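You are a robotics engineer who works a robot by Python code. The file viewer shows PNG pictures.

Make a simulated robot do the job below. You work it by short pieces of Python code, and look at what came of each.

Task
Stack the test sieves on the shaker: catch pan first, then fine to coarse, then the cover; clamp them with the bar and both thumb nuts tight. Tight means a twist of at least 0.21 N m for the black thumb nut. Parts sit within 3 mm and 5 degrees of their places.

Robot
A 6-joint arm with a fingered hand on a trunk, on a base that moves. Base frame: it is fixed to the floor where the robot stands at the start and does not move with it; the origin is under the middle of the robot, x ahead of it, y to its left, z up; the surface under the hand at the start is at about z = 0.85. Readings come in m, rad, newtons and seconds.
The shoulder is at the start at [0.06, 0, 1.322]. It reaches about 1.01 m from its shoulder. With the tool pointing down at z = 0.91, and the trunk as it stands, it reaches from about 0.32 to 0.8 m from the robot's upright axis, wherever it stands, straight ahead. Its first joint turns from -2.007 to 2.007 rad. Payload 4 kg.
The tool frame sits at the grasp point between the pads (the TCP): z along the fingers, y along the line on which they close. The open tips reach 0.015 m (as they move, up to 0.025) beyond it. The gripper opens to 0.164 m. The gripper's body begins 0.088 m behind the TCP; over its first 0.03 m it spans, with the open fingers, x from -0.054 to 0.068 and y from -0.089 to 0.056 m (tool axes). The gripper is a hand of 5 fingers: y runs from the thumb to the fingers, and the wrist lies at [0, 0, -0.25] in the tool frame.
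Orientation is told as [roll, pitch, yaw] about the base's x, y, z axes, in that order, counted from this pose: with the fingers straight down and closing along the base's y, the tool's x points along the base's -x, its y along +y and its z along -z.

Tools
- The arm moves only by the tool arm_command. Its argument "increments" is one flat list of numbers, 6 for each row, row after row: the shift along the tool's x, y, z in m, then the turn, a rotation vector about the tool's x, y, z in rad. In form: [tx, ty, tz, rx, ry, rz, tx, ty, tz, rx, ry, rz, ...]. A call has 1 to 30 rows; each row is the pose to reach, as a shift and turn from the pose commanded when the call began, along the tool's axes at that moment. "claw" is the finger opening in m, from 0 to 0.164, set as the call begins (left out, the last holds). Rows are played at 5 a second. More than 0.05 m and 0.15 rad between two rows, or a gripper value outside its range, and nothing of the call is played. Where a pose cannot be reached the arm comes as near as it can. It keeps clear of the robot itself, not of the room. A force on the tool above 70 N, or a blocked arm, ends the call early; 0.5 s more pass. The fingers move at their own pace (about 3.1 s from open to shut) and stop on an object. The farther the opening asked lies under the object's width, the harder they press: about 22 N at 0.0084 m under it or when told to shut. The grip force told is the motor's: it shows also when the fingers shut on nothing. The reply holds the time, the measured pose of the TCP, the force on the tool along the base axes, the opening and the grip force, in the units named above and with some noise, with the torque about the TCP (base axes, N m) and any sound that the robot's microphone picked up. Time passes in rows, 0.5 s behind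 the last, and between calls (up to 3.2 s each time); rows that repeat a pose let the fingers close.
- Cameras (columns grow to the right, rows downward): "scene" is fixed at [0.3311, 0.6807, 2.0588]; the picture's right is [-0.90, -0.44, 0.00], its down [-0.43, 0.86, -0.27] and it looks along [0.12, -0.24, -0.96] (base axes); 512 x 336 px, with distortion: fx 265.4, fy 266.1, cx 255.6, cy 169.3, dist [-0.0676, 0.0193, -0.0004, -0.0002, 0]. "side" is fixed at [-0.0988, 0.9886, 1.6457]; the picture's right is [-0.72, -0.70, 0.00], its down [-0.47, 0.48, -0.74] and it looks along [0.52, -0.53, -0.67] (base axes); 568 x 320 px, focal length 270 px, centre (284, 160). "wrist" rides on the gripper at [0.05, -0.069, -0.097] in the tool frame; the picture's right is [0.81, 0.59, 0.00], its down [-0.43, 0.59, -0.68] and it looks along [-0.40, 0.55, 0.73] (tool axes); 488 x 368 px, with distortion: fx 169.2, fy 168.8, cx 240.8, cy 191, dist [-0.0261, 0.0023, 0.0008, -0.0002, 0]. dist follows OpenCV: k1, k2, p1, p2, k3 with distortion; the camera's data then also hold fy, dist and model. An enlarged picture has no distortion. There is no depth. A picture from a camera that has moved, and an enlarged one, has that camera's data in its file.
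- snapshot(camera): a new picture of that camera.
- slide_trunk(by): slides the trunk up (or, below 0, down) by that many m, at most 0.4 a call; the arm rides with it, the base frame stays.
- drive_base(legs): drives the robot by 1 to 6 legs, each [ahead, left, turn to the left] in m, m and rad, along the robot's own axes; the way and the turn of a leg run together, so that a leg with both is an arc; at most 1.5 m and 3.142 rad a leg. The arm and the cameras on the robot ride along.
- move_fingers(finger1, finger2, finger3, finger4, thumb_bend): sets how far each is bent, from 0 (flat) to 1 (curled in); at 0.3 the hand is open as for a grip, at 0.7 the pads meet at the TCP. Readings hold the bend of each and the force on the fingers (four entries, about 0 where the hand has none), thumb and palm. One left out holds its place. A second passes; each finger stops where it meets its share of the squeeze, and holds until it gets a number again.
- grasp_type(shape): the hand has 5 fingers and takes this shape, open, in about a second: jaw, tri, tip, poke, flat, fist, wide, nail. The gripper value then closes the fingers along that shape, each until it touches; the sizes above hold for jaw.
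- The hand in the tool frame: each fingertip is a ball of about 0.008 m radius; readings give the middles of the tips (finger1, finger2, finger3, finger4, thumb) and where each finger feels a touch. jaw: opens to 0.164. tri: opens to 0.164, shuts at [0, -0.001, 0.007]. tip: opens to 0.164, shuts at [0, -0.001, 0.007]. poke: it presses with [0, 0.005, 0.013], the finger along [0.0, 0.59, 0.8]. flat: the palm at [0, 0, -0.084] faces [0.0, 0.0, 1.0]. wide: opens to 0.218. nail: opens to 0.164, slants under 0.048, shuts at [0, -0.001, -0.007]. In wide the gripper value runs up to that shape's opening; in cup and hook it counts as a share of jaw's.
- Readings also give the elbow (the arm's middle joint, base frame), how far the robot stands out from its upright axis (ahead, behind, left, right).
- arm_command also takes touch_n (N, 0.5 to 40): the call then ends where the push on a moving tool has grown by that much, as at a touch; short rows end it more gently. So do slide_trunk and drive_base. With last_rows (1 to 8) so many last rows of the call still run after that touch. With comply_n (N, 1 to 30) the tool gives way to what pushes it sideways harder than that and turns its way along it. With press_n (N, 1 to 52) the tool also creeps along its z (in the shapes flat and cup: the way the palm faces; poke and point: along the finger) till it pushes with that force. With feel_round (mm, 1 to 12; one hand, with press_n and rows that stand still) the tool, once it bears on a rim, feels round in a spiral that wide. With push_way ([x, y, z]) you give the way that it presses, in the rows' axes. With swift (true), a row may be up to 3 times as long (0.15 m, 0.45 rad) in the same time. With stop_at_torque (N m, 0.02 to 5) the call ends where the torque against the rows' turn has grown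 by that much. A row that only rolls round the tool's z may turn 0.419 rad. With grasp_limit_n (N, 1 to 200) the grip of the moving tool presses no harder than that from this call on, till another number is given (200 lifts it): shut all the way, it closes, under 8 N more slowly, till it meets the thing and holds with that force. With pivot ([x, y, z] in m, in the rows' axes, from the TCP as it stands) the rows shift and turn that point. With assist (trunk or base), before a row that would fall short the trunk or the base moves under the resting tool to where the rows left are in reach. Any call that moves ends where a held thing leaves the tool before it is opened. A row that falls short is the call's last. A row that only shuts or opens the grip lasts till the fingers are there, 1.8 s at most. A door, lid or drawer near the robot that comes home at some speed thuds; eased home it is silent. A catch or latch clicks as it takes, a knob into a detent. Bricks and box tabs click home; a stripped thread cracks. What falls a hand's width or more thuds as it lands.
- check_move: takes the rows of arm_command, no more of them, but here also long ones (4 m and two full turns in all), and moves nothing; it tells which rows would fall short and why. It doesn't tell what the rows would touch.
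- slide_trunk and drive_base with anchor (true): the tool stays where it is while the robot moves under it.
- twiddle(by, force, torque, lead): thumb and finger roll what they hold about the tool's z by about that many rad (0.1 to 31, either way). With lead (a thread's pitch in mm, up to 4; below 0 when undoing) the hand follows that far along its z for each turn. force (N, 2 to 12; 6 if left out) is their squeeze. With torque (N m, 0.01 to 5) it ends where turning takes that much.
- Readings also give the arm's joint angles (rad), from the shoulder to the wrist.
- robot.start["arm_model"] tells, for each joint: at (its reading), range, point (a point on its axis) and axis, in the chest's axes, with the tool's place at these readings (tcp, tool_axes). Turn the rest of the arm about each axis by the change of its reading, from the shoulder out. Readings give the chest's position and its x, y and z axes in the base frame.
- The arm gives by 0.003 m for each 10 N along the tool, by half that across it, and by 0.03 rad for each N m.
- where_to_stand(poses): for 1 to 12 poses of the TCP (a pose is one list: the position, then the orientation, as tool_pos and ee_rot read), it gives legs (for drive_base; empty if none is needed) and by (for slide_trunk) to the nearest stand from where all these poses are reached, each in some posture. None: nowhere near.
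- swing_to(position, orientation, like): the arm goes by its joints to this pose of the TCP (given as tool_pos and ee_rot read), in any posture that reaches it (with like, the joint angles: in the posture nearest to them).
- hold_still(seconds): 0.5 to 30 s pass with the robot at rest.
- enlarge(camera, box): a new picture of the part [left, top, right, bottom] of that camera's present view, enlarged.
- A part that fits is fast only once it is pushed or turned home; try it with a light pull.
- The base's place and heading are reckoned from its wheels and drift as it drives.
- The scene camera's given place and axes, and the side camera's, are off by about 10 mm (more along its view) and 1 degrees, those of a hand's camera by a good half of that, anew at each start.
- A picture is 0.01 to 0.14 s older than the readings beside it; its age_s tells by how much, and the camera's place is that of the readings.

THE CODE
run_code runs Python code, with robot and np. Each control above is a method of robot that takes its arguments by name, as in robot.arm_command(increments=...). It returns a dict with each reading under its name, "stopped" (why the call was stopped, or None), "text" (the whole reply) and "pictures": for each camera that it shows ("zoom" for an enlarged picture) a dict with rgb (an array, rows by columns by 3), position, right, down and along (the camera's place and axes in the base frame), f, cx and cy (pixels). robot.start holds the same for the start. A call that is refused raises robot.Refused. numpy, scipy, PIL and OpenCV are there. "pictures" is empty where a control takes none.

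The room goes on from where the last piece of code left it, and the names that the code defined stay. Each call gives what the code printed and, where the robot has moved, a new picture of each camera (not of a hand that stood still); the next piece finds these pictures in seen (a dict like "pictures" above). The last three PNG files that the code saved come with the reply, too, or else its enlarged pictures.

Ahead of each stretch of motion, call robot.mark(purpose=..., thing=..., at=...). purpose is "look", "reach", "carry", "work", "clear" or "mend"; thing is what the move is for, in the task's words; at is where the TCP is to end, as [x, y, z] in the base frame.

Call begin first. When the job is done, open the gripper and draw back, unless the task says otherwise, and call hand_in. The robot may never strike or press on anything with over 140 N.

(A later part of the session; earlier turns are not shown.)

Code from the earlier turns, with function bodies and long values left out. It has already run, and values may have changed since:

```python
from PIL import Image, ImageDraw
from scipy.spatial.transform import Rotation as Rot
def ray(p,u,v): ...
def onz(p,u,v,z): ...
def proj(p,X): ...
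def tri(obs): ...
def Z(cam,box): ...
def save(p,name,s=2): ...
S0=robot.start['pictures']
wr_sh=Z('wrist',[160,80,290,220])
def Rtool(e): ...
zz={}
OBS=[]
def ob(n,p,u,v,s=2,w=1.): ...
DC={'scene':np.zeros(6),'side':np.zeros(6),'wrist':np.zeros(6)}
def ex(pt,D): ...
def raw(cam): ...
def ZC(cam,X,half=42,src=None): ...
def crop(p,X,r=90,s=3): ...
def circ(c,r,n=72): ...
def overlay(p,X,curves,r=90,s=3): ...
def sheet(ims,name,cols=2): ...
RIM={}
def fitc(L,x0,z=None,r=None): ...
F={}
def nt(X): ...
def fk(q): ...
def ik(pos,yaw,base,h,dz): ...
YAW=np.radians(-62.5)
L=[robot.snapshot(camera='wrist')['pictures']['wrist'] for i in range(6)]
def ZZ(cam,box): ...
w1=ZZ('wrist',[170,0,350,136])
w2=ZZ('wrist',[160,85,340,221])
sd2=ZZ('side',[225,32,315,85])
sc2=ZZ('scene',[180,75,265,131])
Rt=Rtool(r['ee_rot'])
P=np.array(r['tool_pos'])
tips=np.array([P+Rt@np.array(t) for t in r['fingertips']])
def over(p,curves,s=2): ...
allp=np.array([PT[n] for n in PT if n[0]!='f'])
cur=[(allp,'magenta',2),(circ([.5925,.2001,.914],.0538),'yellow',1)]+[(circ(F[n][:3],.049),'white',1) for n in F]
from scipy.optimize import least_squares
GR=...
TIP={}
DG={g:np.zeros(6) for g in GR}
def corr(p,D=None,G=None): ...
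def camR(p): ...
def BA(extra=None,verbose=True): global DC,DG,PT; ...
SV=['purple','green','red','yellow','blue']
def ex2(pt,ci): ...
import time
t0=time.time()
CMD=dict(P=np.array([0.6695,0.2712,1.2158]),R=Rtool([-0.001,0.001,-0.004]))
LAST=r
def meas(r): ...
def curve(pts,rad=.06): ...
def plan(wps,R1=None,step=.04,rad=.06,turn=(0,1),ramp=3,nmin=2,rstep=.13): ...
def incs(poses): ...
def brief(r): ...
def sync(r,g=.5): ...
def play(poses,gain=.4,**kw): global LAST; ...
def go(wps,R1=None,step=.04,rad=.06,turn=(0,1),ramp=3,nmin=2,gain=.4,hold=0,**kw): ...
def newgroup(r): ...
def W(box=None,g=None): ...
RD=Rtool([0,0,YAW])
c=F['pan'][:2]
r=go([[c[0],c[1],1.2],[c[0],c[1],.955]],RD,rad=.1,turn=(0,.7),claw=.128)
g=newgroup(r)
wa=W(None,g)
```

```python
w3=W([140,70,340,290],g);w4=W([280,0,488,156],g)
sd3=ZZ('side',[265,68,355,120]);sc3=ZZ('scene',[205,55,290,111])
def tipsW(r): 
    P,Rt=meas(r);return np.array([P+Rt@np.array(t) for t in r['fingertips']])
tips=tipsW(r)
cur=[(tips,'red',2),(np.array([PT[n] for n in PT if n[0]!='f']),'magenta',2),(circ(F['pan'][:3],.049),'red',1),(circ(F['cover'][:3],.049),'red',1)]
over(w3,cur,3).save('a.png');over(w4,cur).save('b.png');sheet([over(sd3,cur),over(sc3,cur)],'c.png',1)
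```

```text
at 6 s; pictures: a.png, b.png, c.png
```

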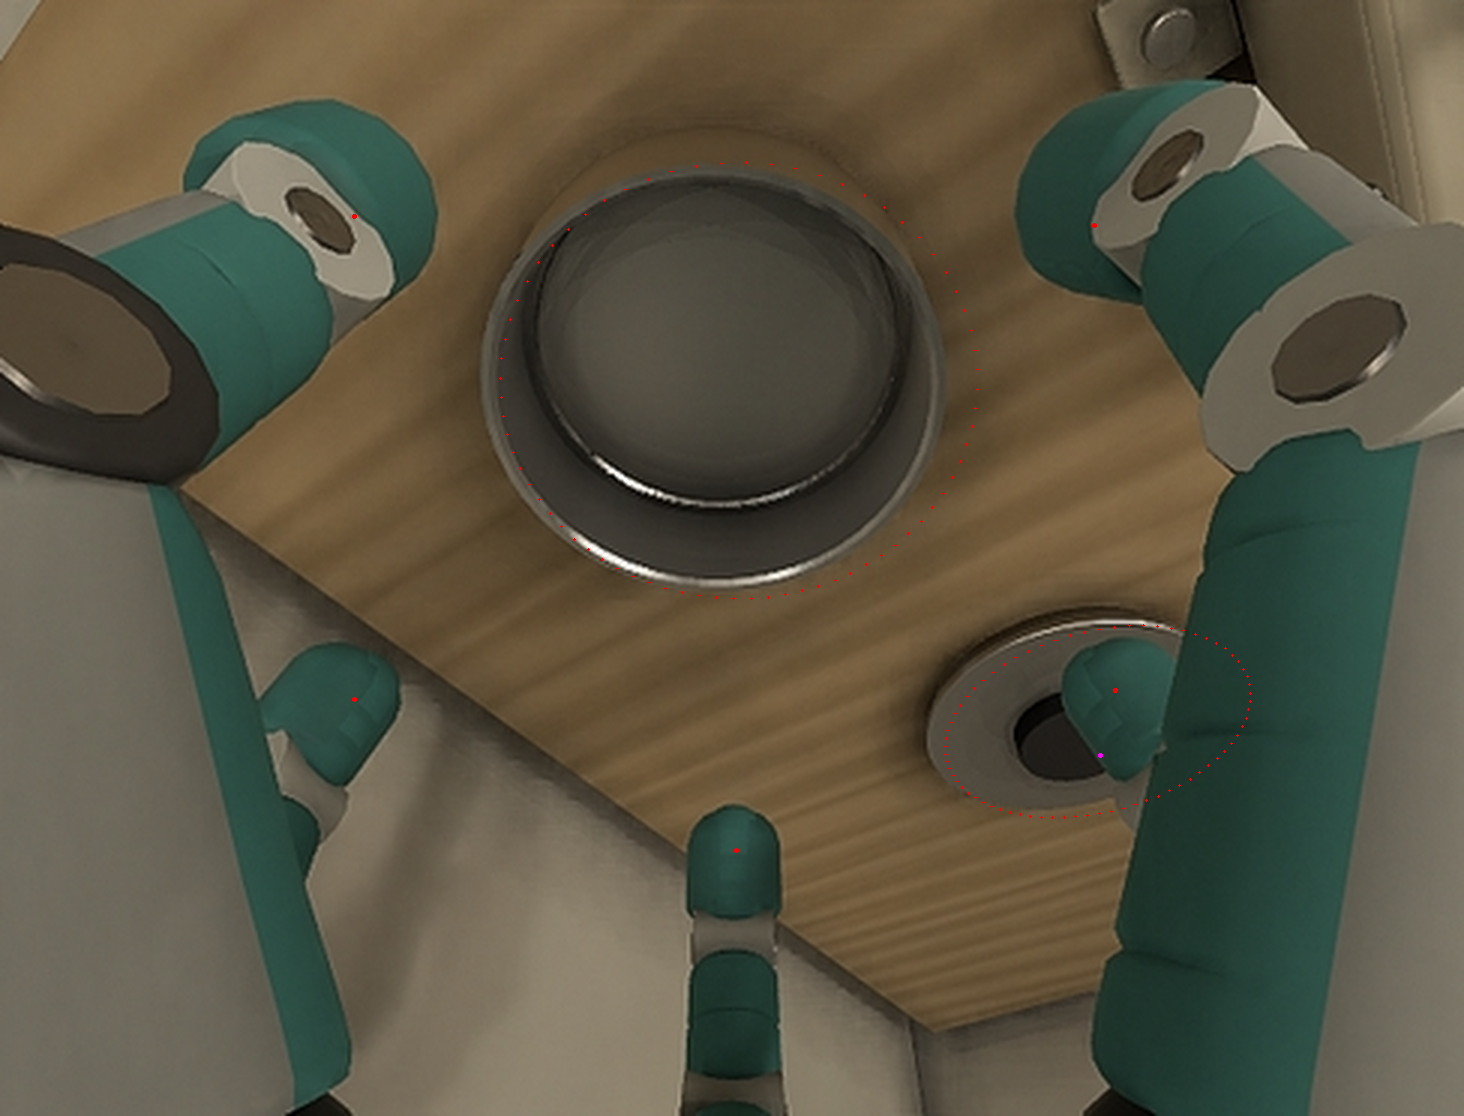

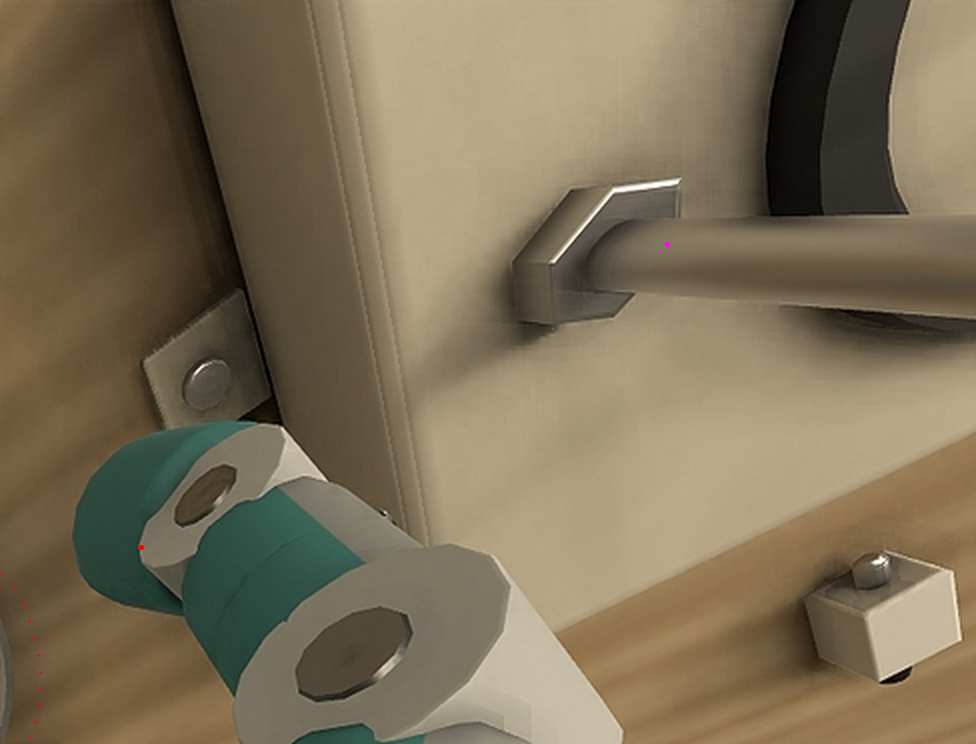

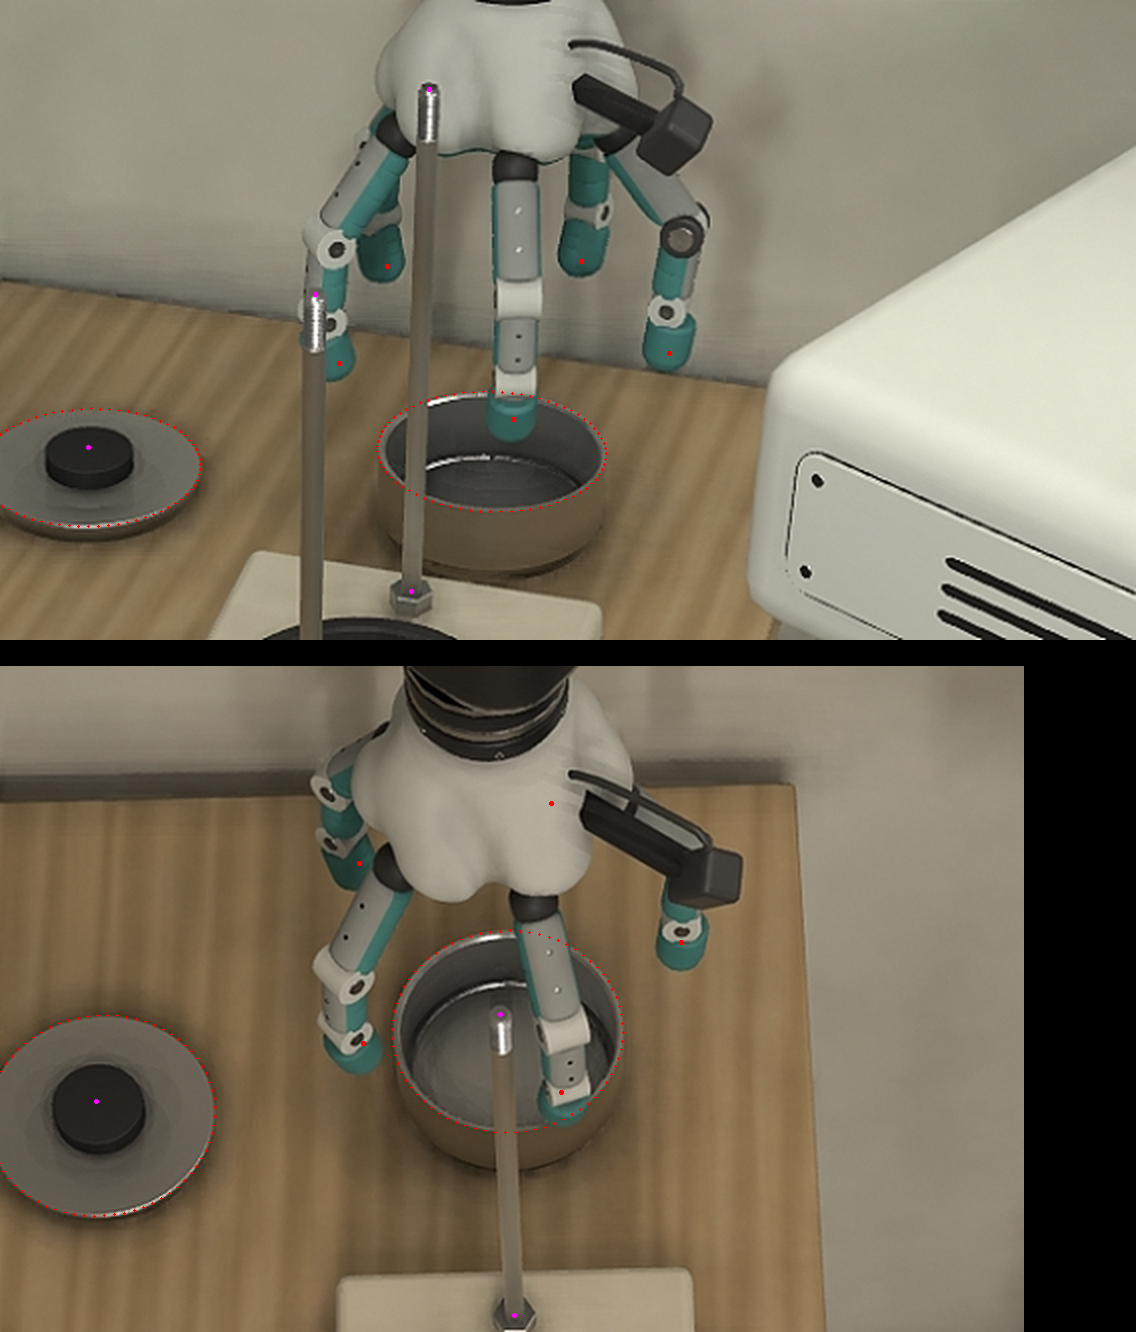

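```python
def addtips(r,g):
    for i,t in enumerate(r['fingertips']): TIP['f%d_%d'%(i+1,g)]=(g,np.array(t))
addtips(r,g)
ob('f3_2',w3,734,850,3,.5);ob('f4_2',w3,350,693,3,.4);ob('f2_2',w3,1113,690,3,.4)
for n,u,v in(('f1',511,419),('f5',668,350),('f4',581,256),('f3',382,261),('f2',332,360)): ob(n+'_2',sd3,u,v,w=.6)
for n,u,v in(('f5',682,947),('f1',562,1101),('f2',356,1051)): ob(n+'_2',sc3,u,v-666,w=.5)
ob('Abase',w4,617,253,w=.5)
RIM['pan']+=[(w3,x/3,y/3) for x,y in((481,375),(946,375),(715,167),(715,591))]
RIM['cover']+=[(w3,x/3,y/3) for x,y in((927,730),(1100,622),(1050,809))]
BA(ex2)
```

```text
{'scene': array([-0.0024, -0.003 ,  0.0177,  0.0021,  0.0093,  0.0099]), 'side': array([-0.0024, -0.0085,  0.0068, -0.0105,  0.0059,  0.0067]), 'wrist': array([ 0.002 , -0.0037,  0.0004,  0.0094, -0.005 ,  0.0054])} {0: array([ 0.0029,  0.0004, -0.0005, -0.0006,  0.0014, -0.0014]), 1: array([ 0.0001, -0.0008, -0.0003, -0.0016, -0.0015,  0.0004]), 2: array([-0.0002,  0.0009,  0.0009,  0.0004, -0.0023,  0.0006])} 55.06910598995827
Abase [0.632  0.1314 0.9102] [[0.3, 0.2], [0.0, -0.6], [-0.1, -0.1], [-0.1, 0.5], [1.0, 0.9], [0.1, -0.1]]
Atop [0.6319 0.1318 1.1208] [[-0.3, 0.1], [0.2, -0.1], [0.3, -0.6], [-0.1, -0.1]]
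Bbase [0.561  0.2677 0.9101] [[0.5, 0.4], [-0.1, -0.3], [-0.2, 0.8], [0.4, 0.6], [-0.3, -0.4]]
Btop [0.561  0.2679 1.121 ] [[-0.0, 0.1], [0.1, 0.0], [-0.3, -0.3]]
grtip [0.4864 0.4024 0.8599] [[-0.1, 0.1], [-0.2, -0.1], [0.1, -0.5]]
h1 [0.7019 0.4512 0.8633] [[-0.2, -0.2], [0.0, -0.1], [0.1, -0.2], [0.2, 0.4], [-0.1, 0.2]]
h2 [0.6236 0.5839 0.8631] [[-0.0, -0.3], [0.3, 0.2], [0.0, 0.7], [1.0, 1.2]]
knob [0.8492 0.0992 0.8711] [[0.2, -0.1], [-0.2, 0.0]]
nut1 [0.7808 0.5723 0.8704] [[-0.1, -0.3], [0.4, 1.4], [0.4, -0.1]]
nut2 [0.216  0.7985 0.8708] [[0.1, 0.1], [0.2, 0.1], [-1.7, 0.4]]
redtip [0.6885 0.3819 0.8597] [[0.7, 0.1], [-0.1, -0.1], [-0.0, 0.1], [-0.1, 0.6], [-0.2, -0.1]]
screw [0.5432 0.3018 0.8591] [[-0.1, -0.1], [-0.1, -0.4], [-0.3, 0.3], [0.6, -1.4]]
wtip [0.3923 0.8471 0.8619] [[0.2, -0.1], [-0.1, -0.0]]
ytip [0.3316 0.5476 0.862 ] [[-0.8, 0.3], [0.4, -0.0]]
f1 [0.4166 0.116  1.2094] [[-1.1, -0.4]]
f2 [0.4494 0.2173 1.2094] [[-1.3, 0.1], [-1.3, 0.1]]
f3 [0.5548 0.2169 1.209 ] [[0.8, -0.1], [1.3, -0.6]]
f4 [0.5862 0.1157 1.2083] [[1.8, 0.2], [3.1, 0.6]]
f5 [0.5017 0.0533 1.2089] [[0.3, -0.3]]
f1_1 [0.5844 0.2424 1.2086] [[-1.3, -0.1], [-1.0, -1.4]]
f2_1 [0.6172 0.3437 1.2082] [[-0.6, 0.4], [-0.6, 0.3]]
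f3_1 [0.7226 0.3432 1.2078] [[0.3, 0.1], [1.0, -0.2]]
f4_1 [0.754  0.242  1.2074] [[1.5, 0.2]]
f5_1 [0.6694 0.1797 1.2082] []
f1_2 [0.6492 0.054  0.9486] [[-1.1, -1.2], [-1.7, -2.2]]
f2_2 [0.7312 0.0684 0.9482] [[-0.4, -0.4], [1.6, -0.1], [2.5, -1.7]]
f3_2 [ 0.7706 -0.0059  0.949 ] [[0.1, -0.6], [1.0, 0.9]]
f4_2 [ 0.7123 -0.0661  0.9491] [[1.2, 1.3], [-1.8, 1.2]]
f5_2 [ 0.6353 -0.0291  0.9496] [[-1.8, 0.4], [-2.0, 0.1]]
blue [0.8225 0.4485 0.8886 0.0495] [-0.1  0.2  0.  -2.  -0.  -0.4 -0.1  0.8  0.3  0.5  0.3]
cover [0.8489 0.0991 0.8615 0.0491] [-0.1  0.2 -0.3  0.2  0.2 -0.1  0.4 -0.   0.2 -0.3 -0.5]
green [0.8742 0.2823 0.889  0.0495] [-0.2  0.2 -0.7 -0.3 -0.5 -0.  -0.1  0.   0.5  0.3  1.6]
pan [0.6998 0.0006 0.8886 0.0491] [ 0.1 -0.   0.1  0.2 -0.2 -0.7 -0.8  0.3 -0.2 -0.  -0.4]
purple [0.5506 0.4773 0.8888 0.0494] [-0.3  0.2 -0.2  0.4  0.3  0.   0.5  0.2  0.5 -0.1]
red [0.4274 0.5936 0.8889 0.0493] [-0.3 -0.2 -0.2  0.  -0.  -0.1  0.3  0. ]
ringi [0.5959 0.1998 0.9111 0.0463] [ 0.4 -0.1  0.  -1.  -0.4  0.6 -0.1 -0.5 -0.1  0.   1.4]
ringo [0.5963 0.1996 0.9113 0.0542] [-0.6 -0.2  0.2  0.3  0.4  0.1  0.  -0.3  0.4 -0.2 -0.1 -0.1]
yellow [0.3592 0.738  0.8888 0.0494] [ 0.1 -0.1 -0.1  0.1  0.1  0.4 -0.3 -0.4]
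at 6 s; pictures: none, as the robot has not moved
```

```python
c=F['pan'][:2]
robot.mark(purpose='reach',thing='catch pan',at=[c[0],c[1],.883])
r=go([[c[0],c[1],.93],[c[0],c[1],.883]],RD,step=.025,rad=.02,ramp=2,claw=.118)
def stay(n=3,gain=0.,**kw): return play([(CMD['P'],CMD['R'])]*n,gain,**kw)
r=stay(4,claw=.085,grasp_limit_n=14)
print(r['fingertips'])
g=newgroup(r);wa=W([120,70,360,300],g)
over(wa,[(circ(F['pan'][:3],.049),'red',1),(tipsW(r),'red',2)]).save('a.png')
sd4=ZZ('side',[265,68,355,120]);save(sd4,'b.png')
```

```text
err mm [-0.8 -1.5  1.6] pos [0.699, -0.0009, 0.8846] rot [0.001, -0.001, -1.092] F [-0.6, -0.2, -0.3] T [0.02, 0.02, -0.03] w 0.1169 ff 0.0 [0.0, 0.0, 0.1, 0.0, 0.0, 0.1] stopped: None
   > joints allow a turn about the tool's z of: [3.665, -2.269]
err mm [-0.6 -1.1  1. ] pos [0.6989, -0.0011, 0.8846] rot [0.001, -0.001, -1.092] F [0.4, 0.2, 0.1] T [0.02, 0.01, -0.01] w 0.0952 ff 14.4 [11.6, 12.2, 11.7, 12.0, 11.6, 0.1] stopped: None
   > mean force: [0.16, 0.08, 0.1]
   > touch: [[0.0482, -0.0159, 0.0062], [0.0305, 0.04, 0.006], [-0.0302, 0.0412, 0.0056], [-0.0481, -0.0163, 0.0068], [0.0014, -0.051, 0.0065]]
   > joints allow a turn about the tool's z of: [3.665, -2.269]
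[[0.0529, -0.0171, 0.0057], [0.0327, 0.0447, 0.006], [-0.0331, 0.0451, 0.007], [-0.0523, -0.0168, 0.0058], [0.0, -0.0561, 0.0063]]
at 9 s; pictures: scene, wrist, side, a.png, b.png
```

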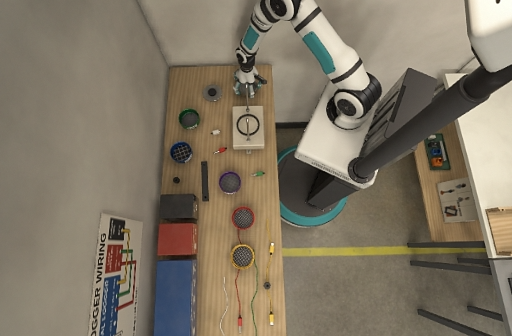

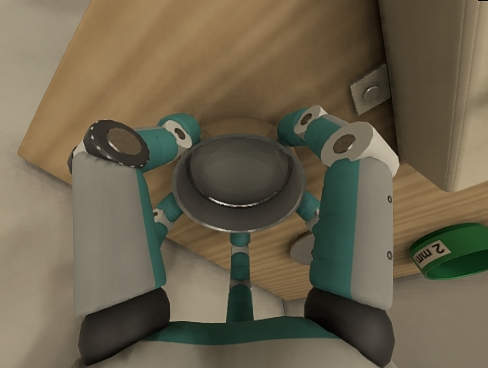

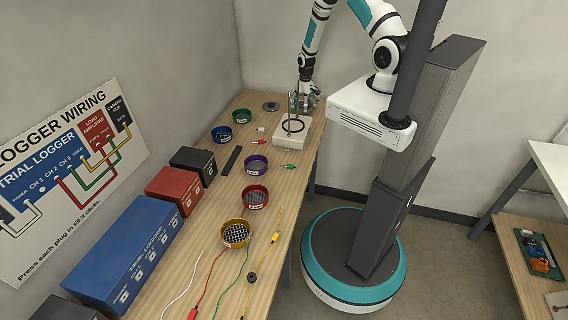

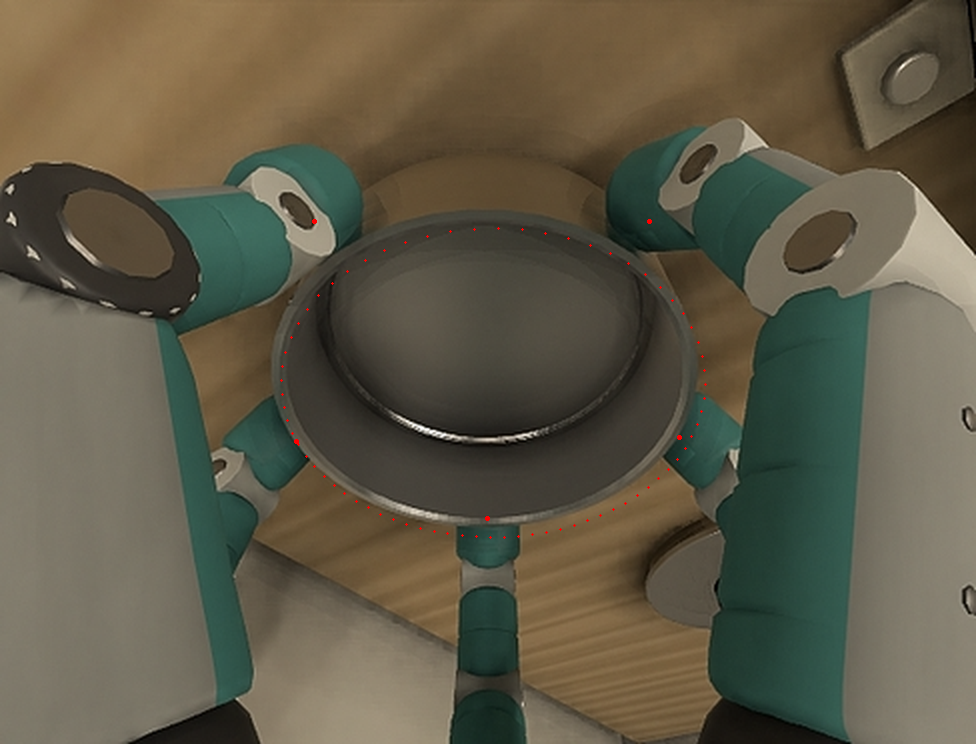

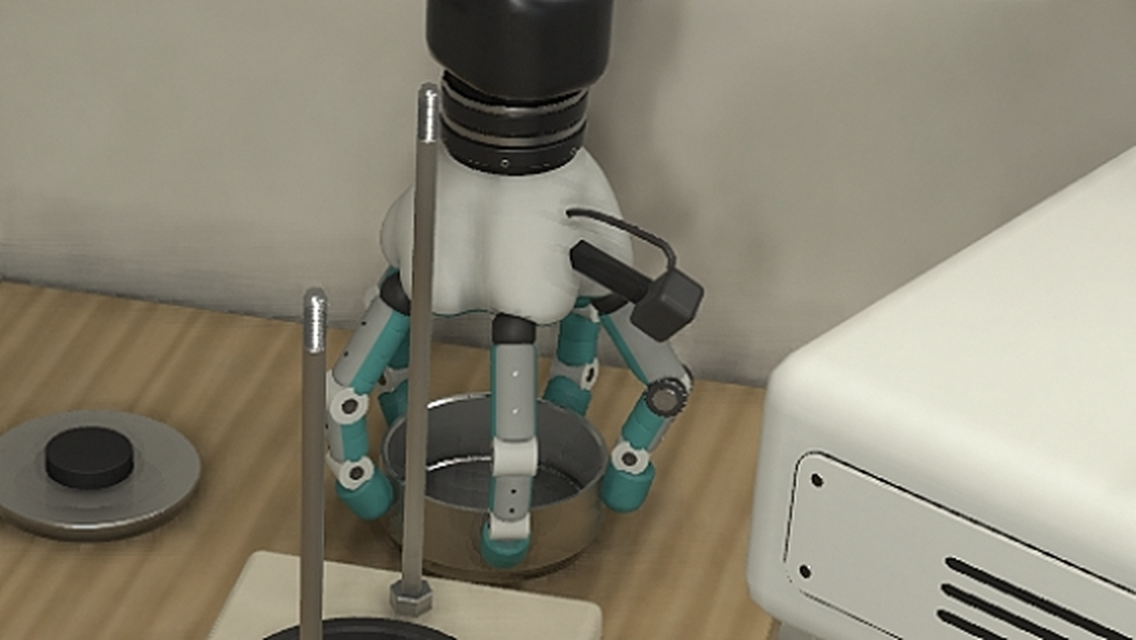

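```python
HELD={}
def addheld(name,g,L,z0):
    RIM[name]=L;TIP['tcp_%d'%g]=(g,np.array([0,0,-.005]));HELD[name]=g;F[name]=np.r_[GR[g]['P'][:2],z0,.0493]
addheld('panH',g,[(wa,x/2,y/2) for x,y in((271,365),(699,365),(487,209),(487,526))]+[(sd4,x/2,y/2) for x,y in((381,452),(608,450),(480,392),(470,511))],.889)
def ex3(pt,ci):
    r=ex2(pt,ci)
    for n,g in HELD.items(): r+=list((ci[n][:2]-pt['tcp_%d'%g][:2])/.0004)+[(ci[n][3]-ci['pan'][3])/.0002]
    r+=[(ci['panH'][2]-ci['pan'][2])/.0005]
    return r
BA(ex3)
```

```text
{'scene': array([-0.002 , -0.0029,  0.0159,  0.0016,  0.0089,  0.0101]), 'side': array([-0.0024, -0.0083,  0.0037, -0.0114,  0.006 ,  0.0068]), 'wrist': array([ 0.0019, -0.003 ,  0.0007,  0.0114, -0.0055,  0.0051])} {0: array([ 0.0024,  0.0002, -0.0006, -0.0004,  0.0017, -0.0018]), 1: array([ 0.    , -0.0007, -0.0004, -0.0017, -0.0014,  0.0001]), 2: array([-0.0006,  0.0006,  0.0002, -0.0001, -0.0019,  0.0007]), 3: array([ 0.0005,  0.0001,  0.0009, -0.    , -0.0004, -0.    ])} 61.42782740431833
Abase [0.632  0.1312 0.9091] [[0.3, 0.1], [-0.1, -0.7], [-0.0, -0.0], [-0.1, 0.5], [1.3, 1.0], [-0.2, -0.5]]
Atop [0.6318 0.1317 1.1204] [[-0.3, 0.2], [0.1, -0.2], [0.2, -0.7], [-0.1, -0.3]]
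Bbase [0.5609 0.2677 0.909 ] [[0.5, 0.3], [-0.2, -0.5], [-0.2, 0.9], [0.4, 0.6], [-0.3, -0.6]]
Btop [0.5608 0.268  1.1206] [[-0.1, 0.1], [0.0, -0.1], [-0.2, -0.4]]
grtip [0.4861 0.4027 0.8584] [[-0.1, 0.1], [-0.2, -0.1], [0.1, -0.6]]
h1 [0.7023 0.4516 0.8616] [[-0.3, -0.2], [0.0, -0.0], [0.0, -0.1], [0.2, 0.5], [-0.2, 0.2]]
h2 [0.6239 0.5846 0.8615] [[-0.1, -0.4], [0.4, 0.2], [0.0, 0.8], [1.0, 1.4]]
knob [0.8499 0.0987 0.8694] [[0.2, -0.1], [-0.2, 0.0]]
nut1 [0.7815 0.573  0.8685] [[-0.1, -0.3], [0.4, 1.5], [0.4, -0.0]]
nut2 [0.2152 0.7999 0.869 ] [[0.1, 0.1], [0.2, 0.1], [-1.5, 0.3]]
redtip [0.6888 0.3822 0.8581] [[0.7, 0.1], [-0.1, -0.1], [-0.1, 0.2], [-0.1, 0.5], [-0.2, -0.1]]
screw [0.543  0.3019 0.8577] [[-0.0, -0.1], [-0.2, -0.4], [-0.3, 0.3], [0.6, -1.6]]
wtip [0.392  0.8488 0.8604] [[0.1, 0.0], [-0.0, -0.0]]
ytip [0.331  0.5482 0.8604] [[-0.8, 0.3], [0.3, -0.0]]
f1 [0.4161 0.1158 1.2093] [[-1.4, -0.4]]
f2 [0.4489 0.2171 1.2093] [[-1.3, 0.0], [-1.1, -0.1]]
f3 [0.5543 0.2166 1.2089] [[1.3, -0.1], [1.8, -0.6]]
f4 [0.5857 0.1154 1.2081] [[2.1, 0.3], [3.6, 0.8]]
f5 [0.5011 0.0531 1.2088] [[0.2, -0.2]]
f1_1 [0.5843 0.2425 1.2084] [[-1.6, -0.2], [-1.3, -1.3]]
f2_1 [0.6171 0.3438 1.2081] [[-0.5, 0.3], [-0.7, 0.3]]
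f3_1 [0.7225 0.3433 1.2077] [[0.7, -0.0], [1.2, -0.1]]
f4_1 [0.7539 0.2421 1.2073] [[1.7, 0.1]]
f5_1 [0.6693 0.1798 1.2081] []
f1_2 [0.6488 0.0537 0.9479] [[-0.9, -1.4], [-1.3, -2.1]]
f2_2 [0.7307 0.0681 0.9475] [[0.1, -1.2], [2.0, -0.3], [3.1, -1.5]]
f3_2 [ 0.7702 -0.0061  0.9483] [[0.3, -1.1], [1.3, 0.7]]
f4_2 [ 0.7119 -0.0664  0.9485] [[1.1, 0.4], [-1.7, 1.0]]
f5_2 [ 0.6349 -0.0294  0.949 ] [[-1.8, 0.1], [-1.7, 0.2]]
tcp_3 [ 0.6994 -0.001   0.8905] []
blue [0.8232 0.4488 0.8871 0.0496] [-0.2  0.3  0.  -2.1  0.1 -0.4 -0.1  0.7  0.2  0.3  0.3]
cover [0.8495 0.0986 0.8598 0.0492] [ 0.   0.2 -0.2  0.1  0.3 -0.   0.4 -0.   0.1 -0.4 -0.5]
green [0.8751 0.2822 0.8875 0.0496] [-0.3  0.2 -0.7 -0.4 -0.5 -0.  -0.1 -0.   0.5  0.4  1.5]
pan [ 0.7001 -0.0002  0.887   0.0493] [-0.  -0.2  0.   0.  -0.1 -0.7 -1.1  0.2  0.  -0.2 -0.2]
panH [ 0.699  -0.0009  0.8867  0.0494] [ 0.6  0.3  0.3 -0.6  0.  -0.3  0.5  0.2]
purple [0.5506 0.4777 0.8873 0.0496] [-0.3  0.2 -0.3  0.4  0.3  0.   0.6  0.1  0.4 -0.1]
red [0.4271 0.5944 0.8875 0.0495] [-0.4 -0.2 -0.3  0.   0.  -0.1  0.3  0. ]
ringi [0.5959 0.1997 0.9099 0.0464] [ 0.4 -0.1  0.  -1.1 -0.2  0.6 -0.2 -0.5 -0.2  0.1  1.4]
ringo [0.5962 0.1995 0.91   0.0543] [-0.6 -0.3  0.2  0.2  0.6  0.1  0.  -0.4  0.4 -0.1 -0.1 -0. ]
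yellow [0.3588 0.7392 0.8874 0.0496] [ 0.1 -0.  -0.1  0.1  0.2  0.4 -0.2 -0.4]
at 9 s; pictures: none, as the robot has not moved
```

```python
SEAT=np.array([.5962,.1997])
d=PT['Btop']-PT['Atop'];YAW=np.arctan2(d[1],d[0])-np.pi;print(np.degrees(YAW));RD=Rtool([0,0,YAW])
robot.mark(purpose='carry',thing='catch pan',at=[SEAT[0],SEAT[1],.938])
P=CMD['P']
r=go([[P[0],P[1],1.215],[*SEAT,1.215],[*SEAT,1.14]],RD,rad=[.09,.05],step=.042)
print(r['fingertips'],r['joint angles'])
g=newgroup(r);wa=W(None,g)
def allcur(): return [(np.array([PT[n] for n in PT if n[0]!='f' and n[:3]!='tcp']),'magenta',2),(circ(F['ringo'][:3],F['ringo'][3]),'yellow',1)]
over(wa,allcur()).save('a.png')
sd5=ZZ('side',[255,55,345,150]);over(sd5,allcur()+[(tipsW(r),'red',2)]).save('b.png')
```

```text
-62.497063605962914
err mm [-3.  -0.7  0.5] pos [0.5932, 0.199, 1.1405] rot [0.001, -0.001, -1.092] F [0.3, 0.0, -1.0] T [-0.02, 0.0, 0.0] w 0.0951 ff 14.1 [12.4, 12.0, 11.5, 12.0, 11.8, 0.1] stopped: None
   > touch: [[0.0482, -0.0169, 0.0067], [0.03, 0.0399, 0.0058], [-0.0304, 0.0411, 0.0054], [-0.0485, -0.0157, 0.0062], [0.0005, -0.0509, 0.0049]]
   > joints allow a turn about the tool's z of: [3.316, -2.618]
[[0.0529, -0.0171, 0.0057], [0.0326, 0.0441, 0.0059], [-0.0331, 0.0451, 0.007], [-0.0523, -0.0168, 0.0058], [0.0, -0.0561, 0.0063]] [-0.192, 0.094, 0.0, 2.325, 0.002, 0.719, -0.29]
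at 13 s; pictures: scene, wrist, side, a.png, b.png
```

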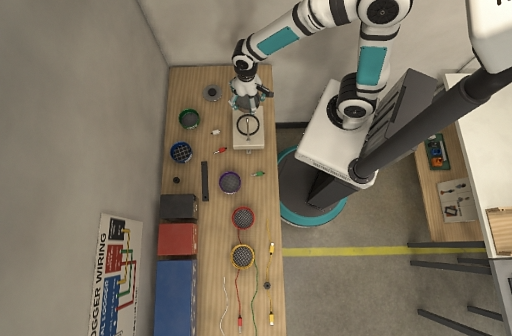

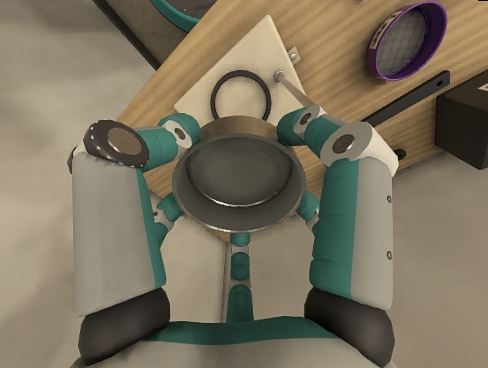

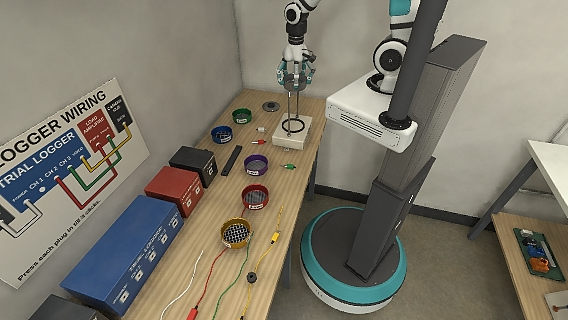

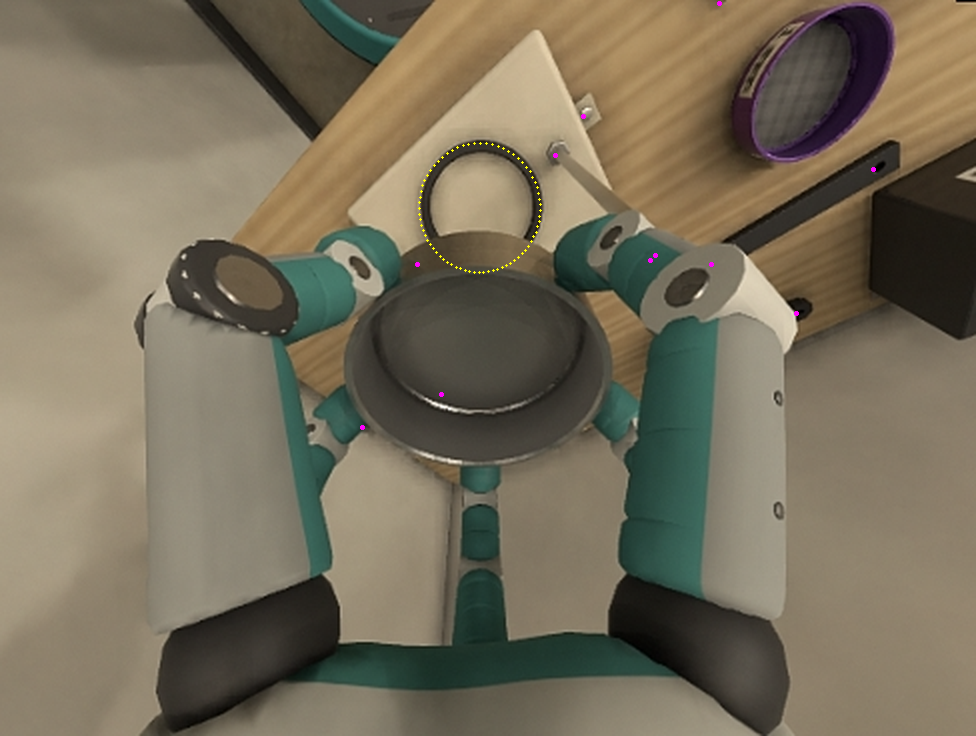

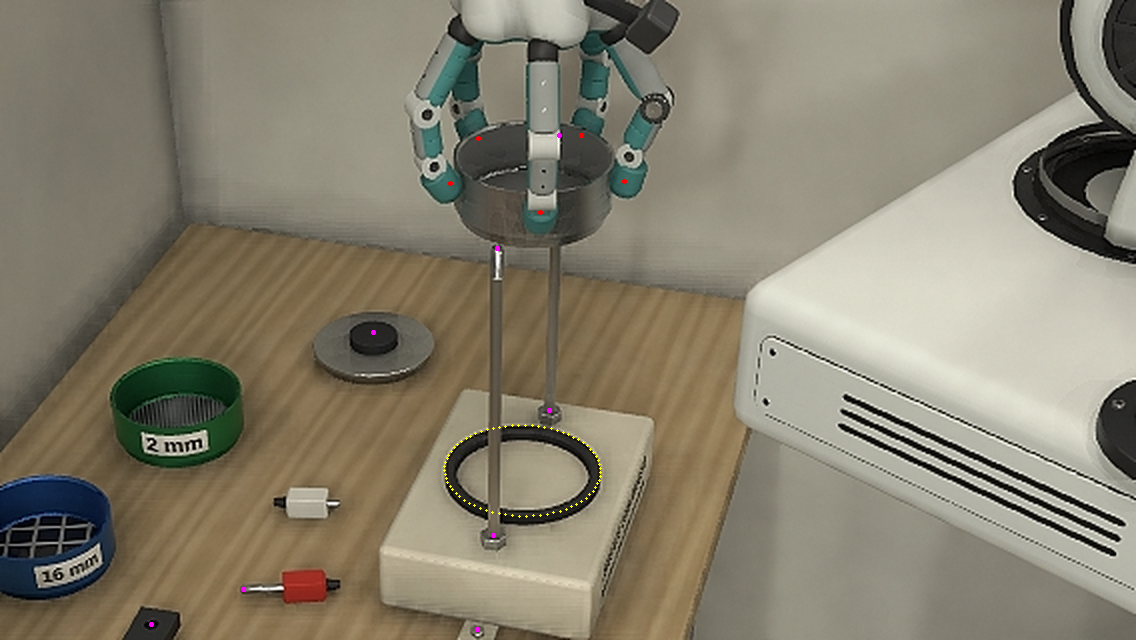

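```python
w5=W([190,30,330,135],g);w6=W([340,0,488,170],g);sd6=ZZ('side',[255,55,340,103])
cur=allcur()+[(circ(F['purple'][:3],.0495),'white',1),(circ(F['ringi'][:3],F['ringi'][3]),'yellow',1)]
over(w5,cur).save('a.png');over(w6,cur).save('b.png');over(sd6,cur+[(circ(meas(r)[0]+[0,0,.002],.0494),'red',1)]).save('c.png')
```

```text
at 13 s; pictures: a.png, b.png, c.png
```

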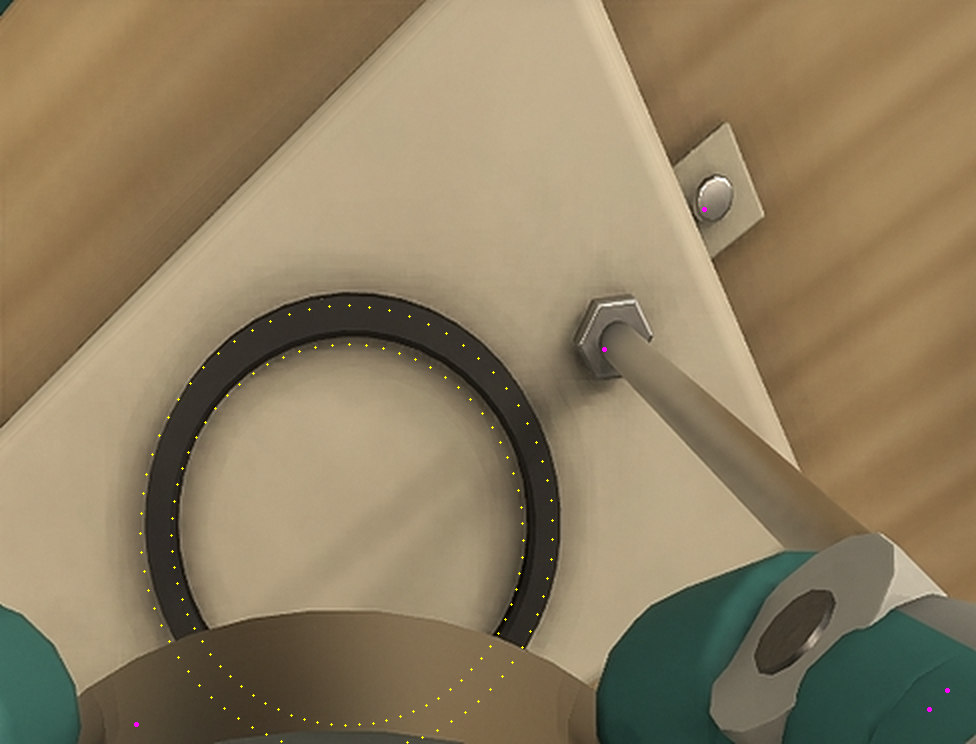

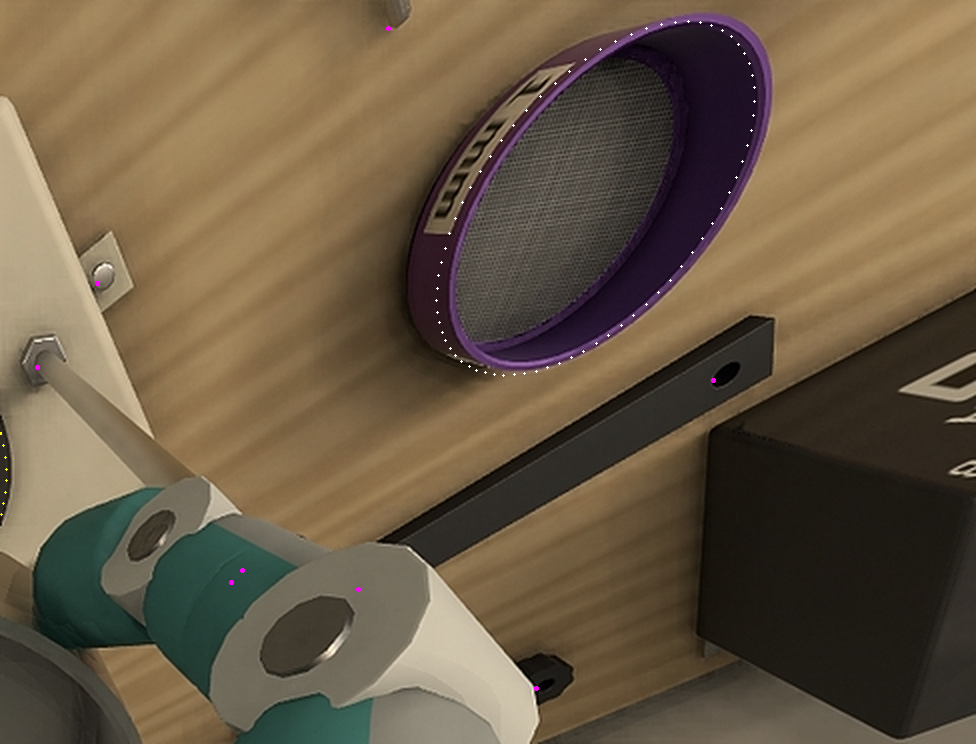

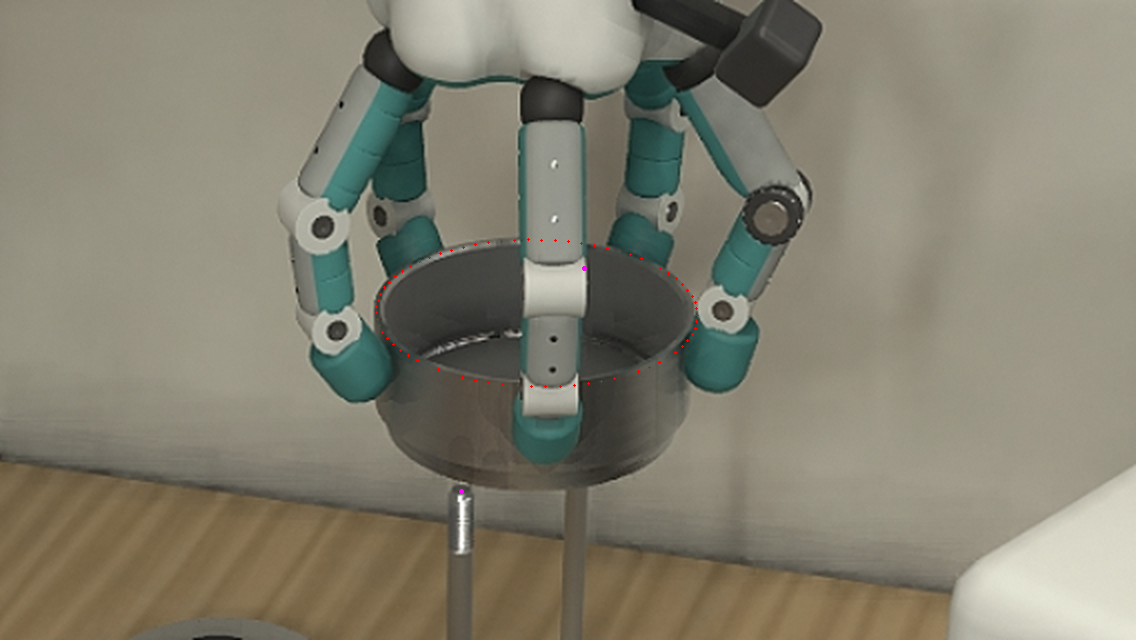

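```python
ob('Bbase',w5,618,339,w=.6);ob('screw',w5,716,199,w=.5);ob('h2',w6,726,374,w=.7);ob('nut1',w6,546,683,w=.5)
RIM['ringo']+=[(w5,x/2,y/2) for x,y in((146,520),(560,520),(352,293))]
RIM['ringi']+=[(w5,x/2,y/2) for x,y in((176,520),(535,520),(352,331))]
RIM['purple']+=[(w6,x/2,y/2) for x,y in((448,290),(772,95),(705,13),(515,370))]
wa2=W([120,70,360,300],g)
addheld('panH2',g,[(sd6,x/2,y/2) for x,y in((374,310),(697,312),(490,240),(480,384))]+[(wa2,x/2,y/2) for x,y in((271,365),(699,365),(487,209),(487,526))],1.1425)
BA(ex3)
over(wa2,[(circ(F['panH2'][:3],F['panH2'][3]),'red',1)]).save('a.png')
```

```text
{'scene': array([-0.0013, -0.0027,  0.0143,  0.001 ,  0.0085,  0.0104]), 'side': array([-0.0023, -0.0084,  0.0013, -0.0121,  0.0057,  0.0071]), 'wrist': array([ 0.0016, -0.0036,  0.0007,  0.0092, -0.0053,  0.0052])} {0: array([ 0.0017,  0.0006, -0.0002, -0.0009,  0.0025, -0.0017]), 1: array([-0.0003, -0.0004, -0.0001, -0.0017, -0.    , -0.0001]), 2: array([-0.0009,  0.001 ,  0.0002,  0.0002, -0.0013,  0.0005]), 3: array([ 0.0004,  0.0002,  0.0009,  0.    , -0.0004, -0.    ]), 4: array([ 0.0006, -0.0007, -0.0007, -0.0025, -0.0023, -0.0001])} 77.93934654684926
Abase [0.6316 0.1315 0.9088] [[0.4, 0.1], [-0.1, -0.6], [-0.1, -0.2], [-0.0, 0.5], [1.2, 0.5], [0.3, -0.1]]
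Atop [0.6314 0.1319 1.1205] [[-0.3, 0.1], [0.1, -0.1], [0.2, -0.6], [-0.2, -0.1]]
Bbase [0.5605 0.2685 0.9089] [[0.4, 0.5], [-0.3, -0.3], [-0.1, 0.9], [0.3, 0.8], [0.0, -0.5], [-1.5, 0.1]]
Btop [0.5604 0.2685 1.1207] [[-0.2, 0.1], [-0.0, 0.1], [-0.1, -0.3]]
grtip [0.4856 0.4035 0.8583] [[-0.0, 0.1], [-0.3, -0.1], [0.1, -0.6]]
h1 [0.7021 0.4525 0.8616] [[-0.3, -0.2], [0.0, -0.1], [0.0, -0.2], [0.2, 0.4], [-0.1, 0.2]]
h2 [0.6235 0.5857 0.8615] [[0.0, -0.3], [0.5, 0.3], [0.1, 0.7], [1.0, 1.3], [0.2, 0.6]]
knob [0.8498 0.099  0.8691] [[0.2, -0.1], [-0.2, 0.0]]
nut1 [0.7812 0.5741 0.8687] [[0.0, -0.1], [0.4, 1.4], [0.6, -0.0], [-0.6, 1.4]]
nut2 [0.2143 0.8013 0.8691] [[0.1, 0.1], [0.2, 0.1], [-1.6, 0.2]]
redtip [0.6885 0.3829 0.8581] [[0.7, 0.1], [-0.1, -0.1], [-0.1, 0.2], [-0.1, 0.5], [-0.2, -0.1]]
screw [0.5426 0.3026 0.8576] [[-0.1, -0.1], [-0.2, -0.4], [-0.5, 0.3], [0.7, -1.6], [-0.3, -0.3]]
wtip [0.3915 0.8502 0.8604] [[0.1, 0.0], [-0.0, -0.0]]
ytip [0.3302 0.5492 0.8604] [[-0.7, 0.3], [0.3, -0.0]]
f1 [0.4154 0.1162 1.2097] [[-1.5, -0.4]]
f2 [0.4481 0.2175 1.2096] [[-1.2, 0.2], [-1.0, -0.1]]
f3 [0.5535 0.217  1.2091] [[1.5, 0.2], [2.0, -0.5]]
f4 [0.585  0.1159 1.2084] [[2.2, 0.5], [3.8, 1.0]]
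f5 [0.5004 0.0535 1.2091] [[0.2, -0.2]]
f1_1 [0.584  0.2429 1.2088] [[-1.7, -0.3], [-1.4, -1.5]]
f2_1 [0.6168 0.3442 1.2084] [[-0.4, 0.4], [-0.7, 0.0]]
f3_1 [0.7222 0.3436 1.2079] [[1.1, 0.3], [1.4, -0.1]]
f4_1 [0.7536 0.2424 1.2075] [[1.9, 0.5]]
f5_1 [0.669  0.1801 1.2084] []
f1_2 [0.6485 0.0542 0.948 ] [[-1.1, -1.6], [-1.5, -2.2]]
f2_2 [0.7305 0.0686 0.9475] [[0.7, -0.6], [1.8, -0.4], [3.0, -1.6]]
f3_2 [ 0.7699 -0.0057  0.9483] [[0.9, -0.7], [1.2, 0.6]]
f4_2 [ 0.7116 -0.066   0.9485] [[1.8, 1.1], [-2.0, 0.9]]
f5_2 [ 0.6346 -0.029   0.949 ] [[-2.1, -0.1], [-1.9, 0.2]]
tcp_3 [ 0.6993 -0.0009  0.8905] []
tcp_4 [0.5938 0.1983 1.1448] []
blue [0.8232 0.4496 0.887  0.0497] [-0.2  0.3  0.  -2.1  0.1 -0.4 -0.1  0.7  0.2  0.4  0.4]
cover [0.8494 0.099  0.8596 0.0493] [-0.   0.2 -0.2  0.1  0.2 -0.   0.3 -0.   0.2 -0.4 -0.4]
green [0.875  0.2828 0.8873 0.0497] [-0.2  0.2 -0.7 -0.4 -0.4 -0.  -0.1 -0.   0.5  0.3  1.6]
pan [0.6998 0.     0.8866 0.0495] [-0.  -0.4 -0.  -0.  -0.3 -0.8 -1.3  0.1 -0.1 -0.2 -0.3]
panH [ 0.6989 -0.001   0.8862  0.0496] [ 0.8  0.1  0.4 -0.6 -0.  -0.4  0.3  0.2]
panH2 [0.5942 0.1988 1.1425 0.0497] [-0.1  0.4  0.6  1.8 -0.4  0.4 -0.6  0.3]
purple [0.5503 0.4786 0.8872 0.0496] [-0.4  0.3 -0.3  0.5  0.2  0.2  0.6  0.   0.3  0.  -0.2 -0.  -0.7 -0.2]
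red [0.4266 0.5954 0.8874 0.0495] [-0.4 -0.2 -0.3  0.1  0.  -0.   0.4 -0. ]
ringi [0.5954 0.2003 0.9099 0.0466] [ 0.3 -0.3 -0.2 -1.2 -0.3  0.5 -0.2 -0.8 -0.2  0.1  1.   0.2  0.7  0.5]
ringo [0.5957 0.2    0.91   0.0544] [-0.5 -0.3  0.1  0.2  0.6  0.   0.  -0.4  0.5 -0.  -0.3  0.1  0.  -0.4  0.4]
yellow [0.3582 0.7405 0.8873 0.0497] [ 0.1 -0.  -0.1  0.2  0.2  0.4 -0.2 -0.5]
at 13 s; pictures: a.png
```

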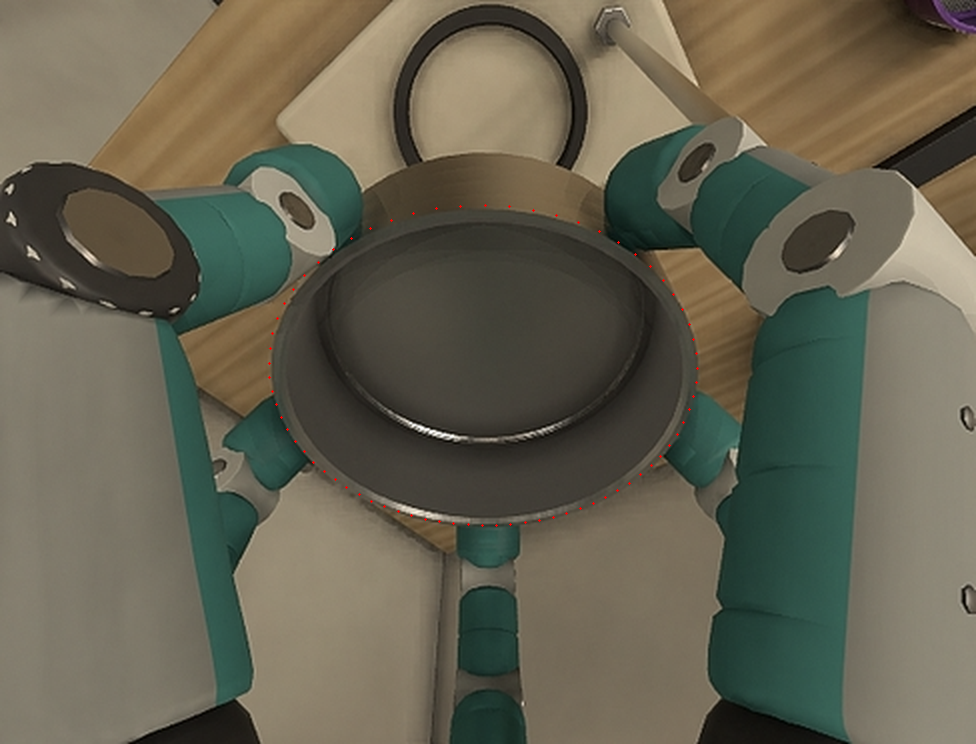

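```python
SEAT=np.array([.5957,.2001])
def resync(r=None): CMD['P']=meas(r or LAST)[0]
resync()
r=go([[*SEAT,1.11],[*SEAT,.957]],RD,rad=.02,step=.035)
print(r['joint angles'])
g=newgroup(r);wa=W([120,40,360,270],g);sd7=ZZ('side',[250,98,340,149]);sc7=ZZ('scene',[205,95,290,151])
def heldcur(r,dz=.002,R=.0495): return [(circ(meas(r)[0]+[0,0,dz],R),'red',1)]
cur=allcur()+heldcur(r)
over(wa,cur).save('a.png');over(sd7,cur).save('b.png');over(sc7,cur).save('c.png')
```

```text
err mm [ 1.6  0.8 -1.8] pos [0.5973, 0.2009, 0.9552] rot [0.001, -0.001, -1.092] F [-0.3, -0.5, -1.2] T [0.0, 0.0, -0.01] w 0.0951 ff 13.7 [12.4, 11.8, 11.4, 12.5, 12.2, 0.0] stopped: None
   > touch: [[0.0484, -0.0169, 0.0059], [0.0303, 0.0408, 0.0058], [-0.0302, 0.0406, 0.0057], [-0.048, -0.0162, 0.0056], [0.0013, -0.0501, 0.0064]]
   > joints allow a turn about the tool's z of: [3.316, -2.618]
[-0.194, 0.611, 0.0, 2.278, 0.003, 0.25, -0.291]
at 15 s; pictures: scene, wrist, side, a.png, b.png, c.png
```

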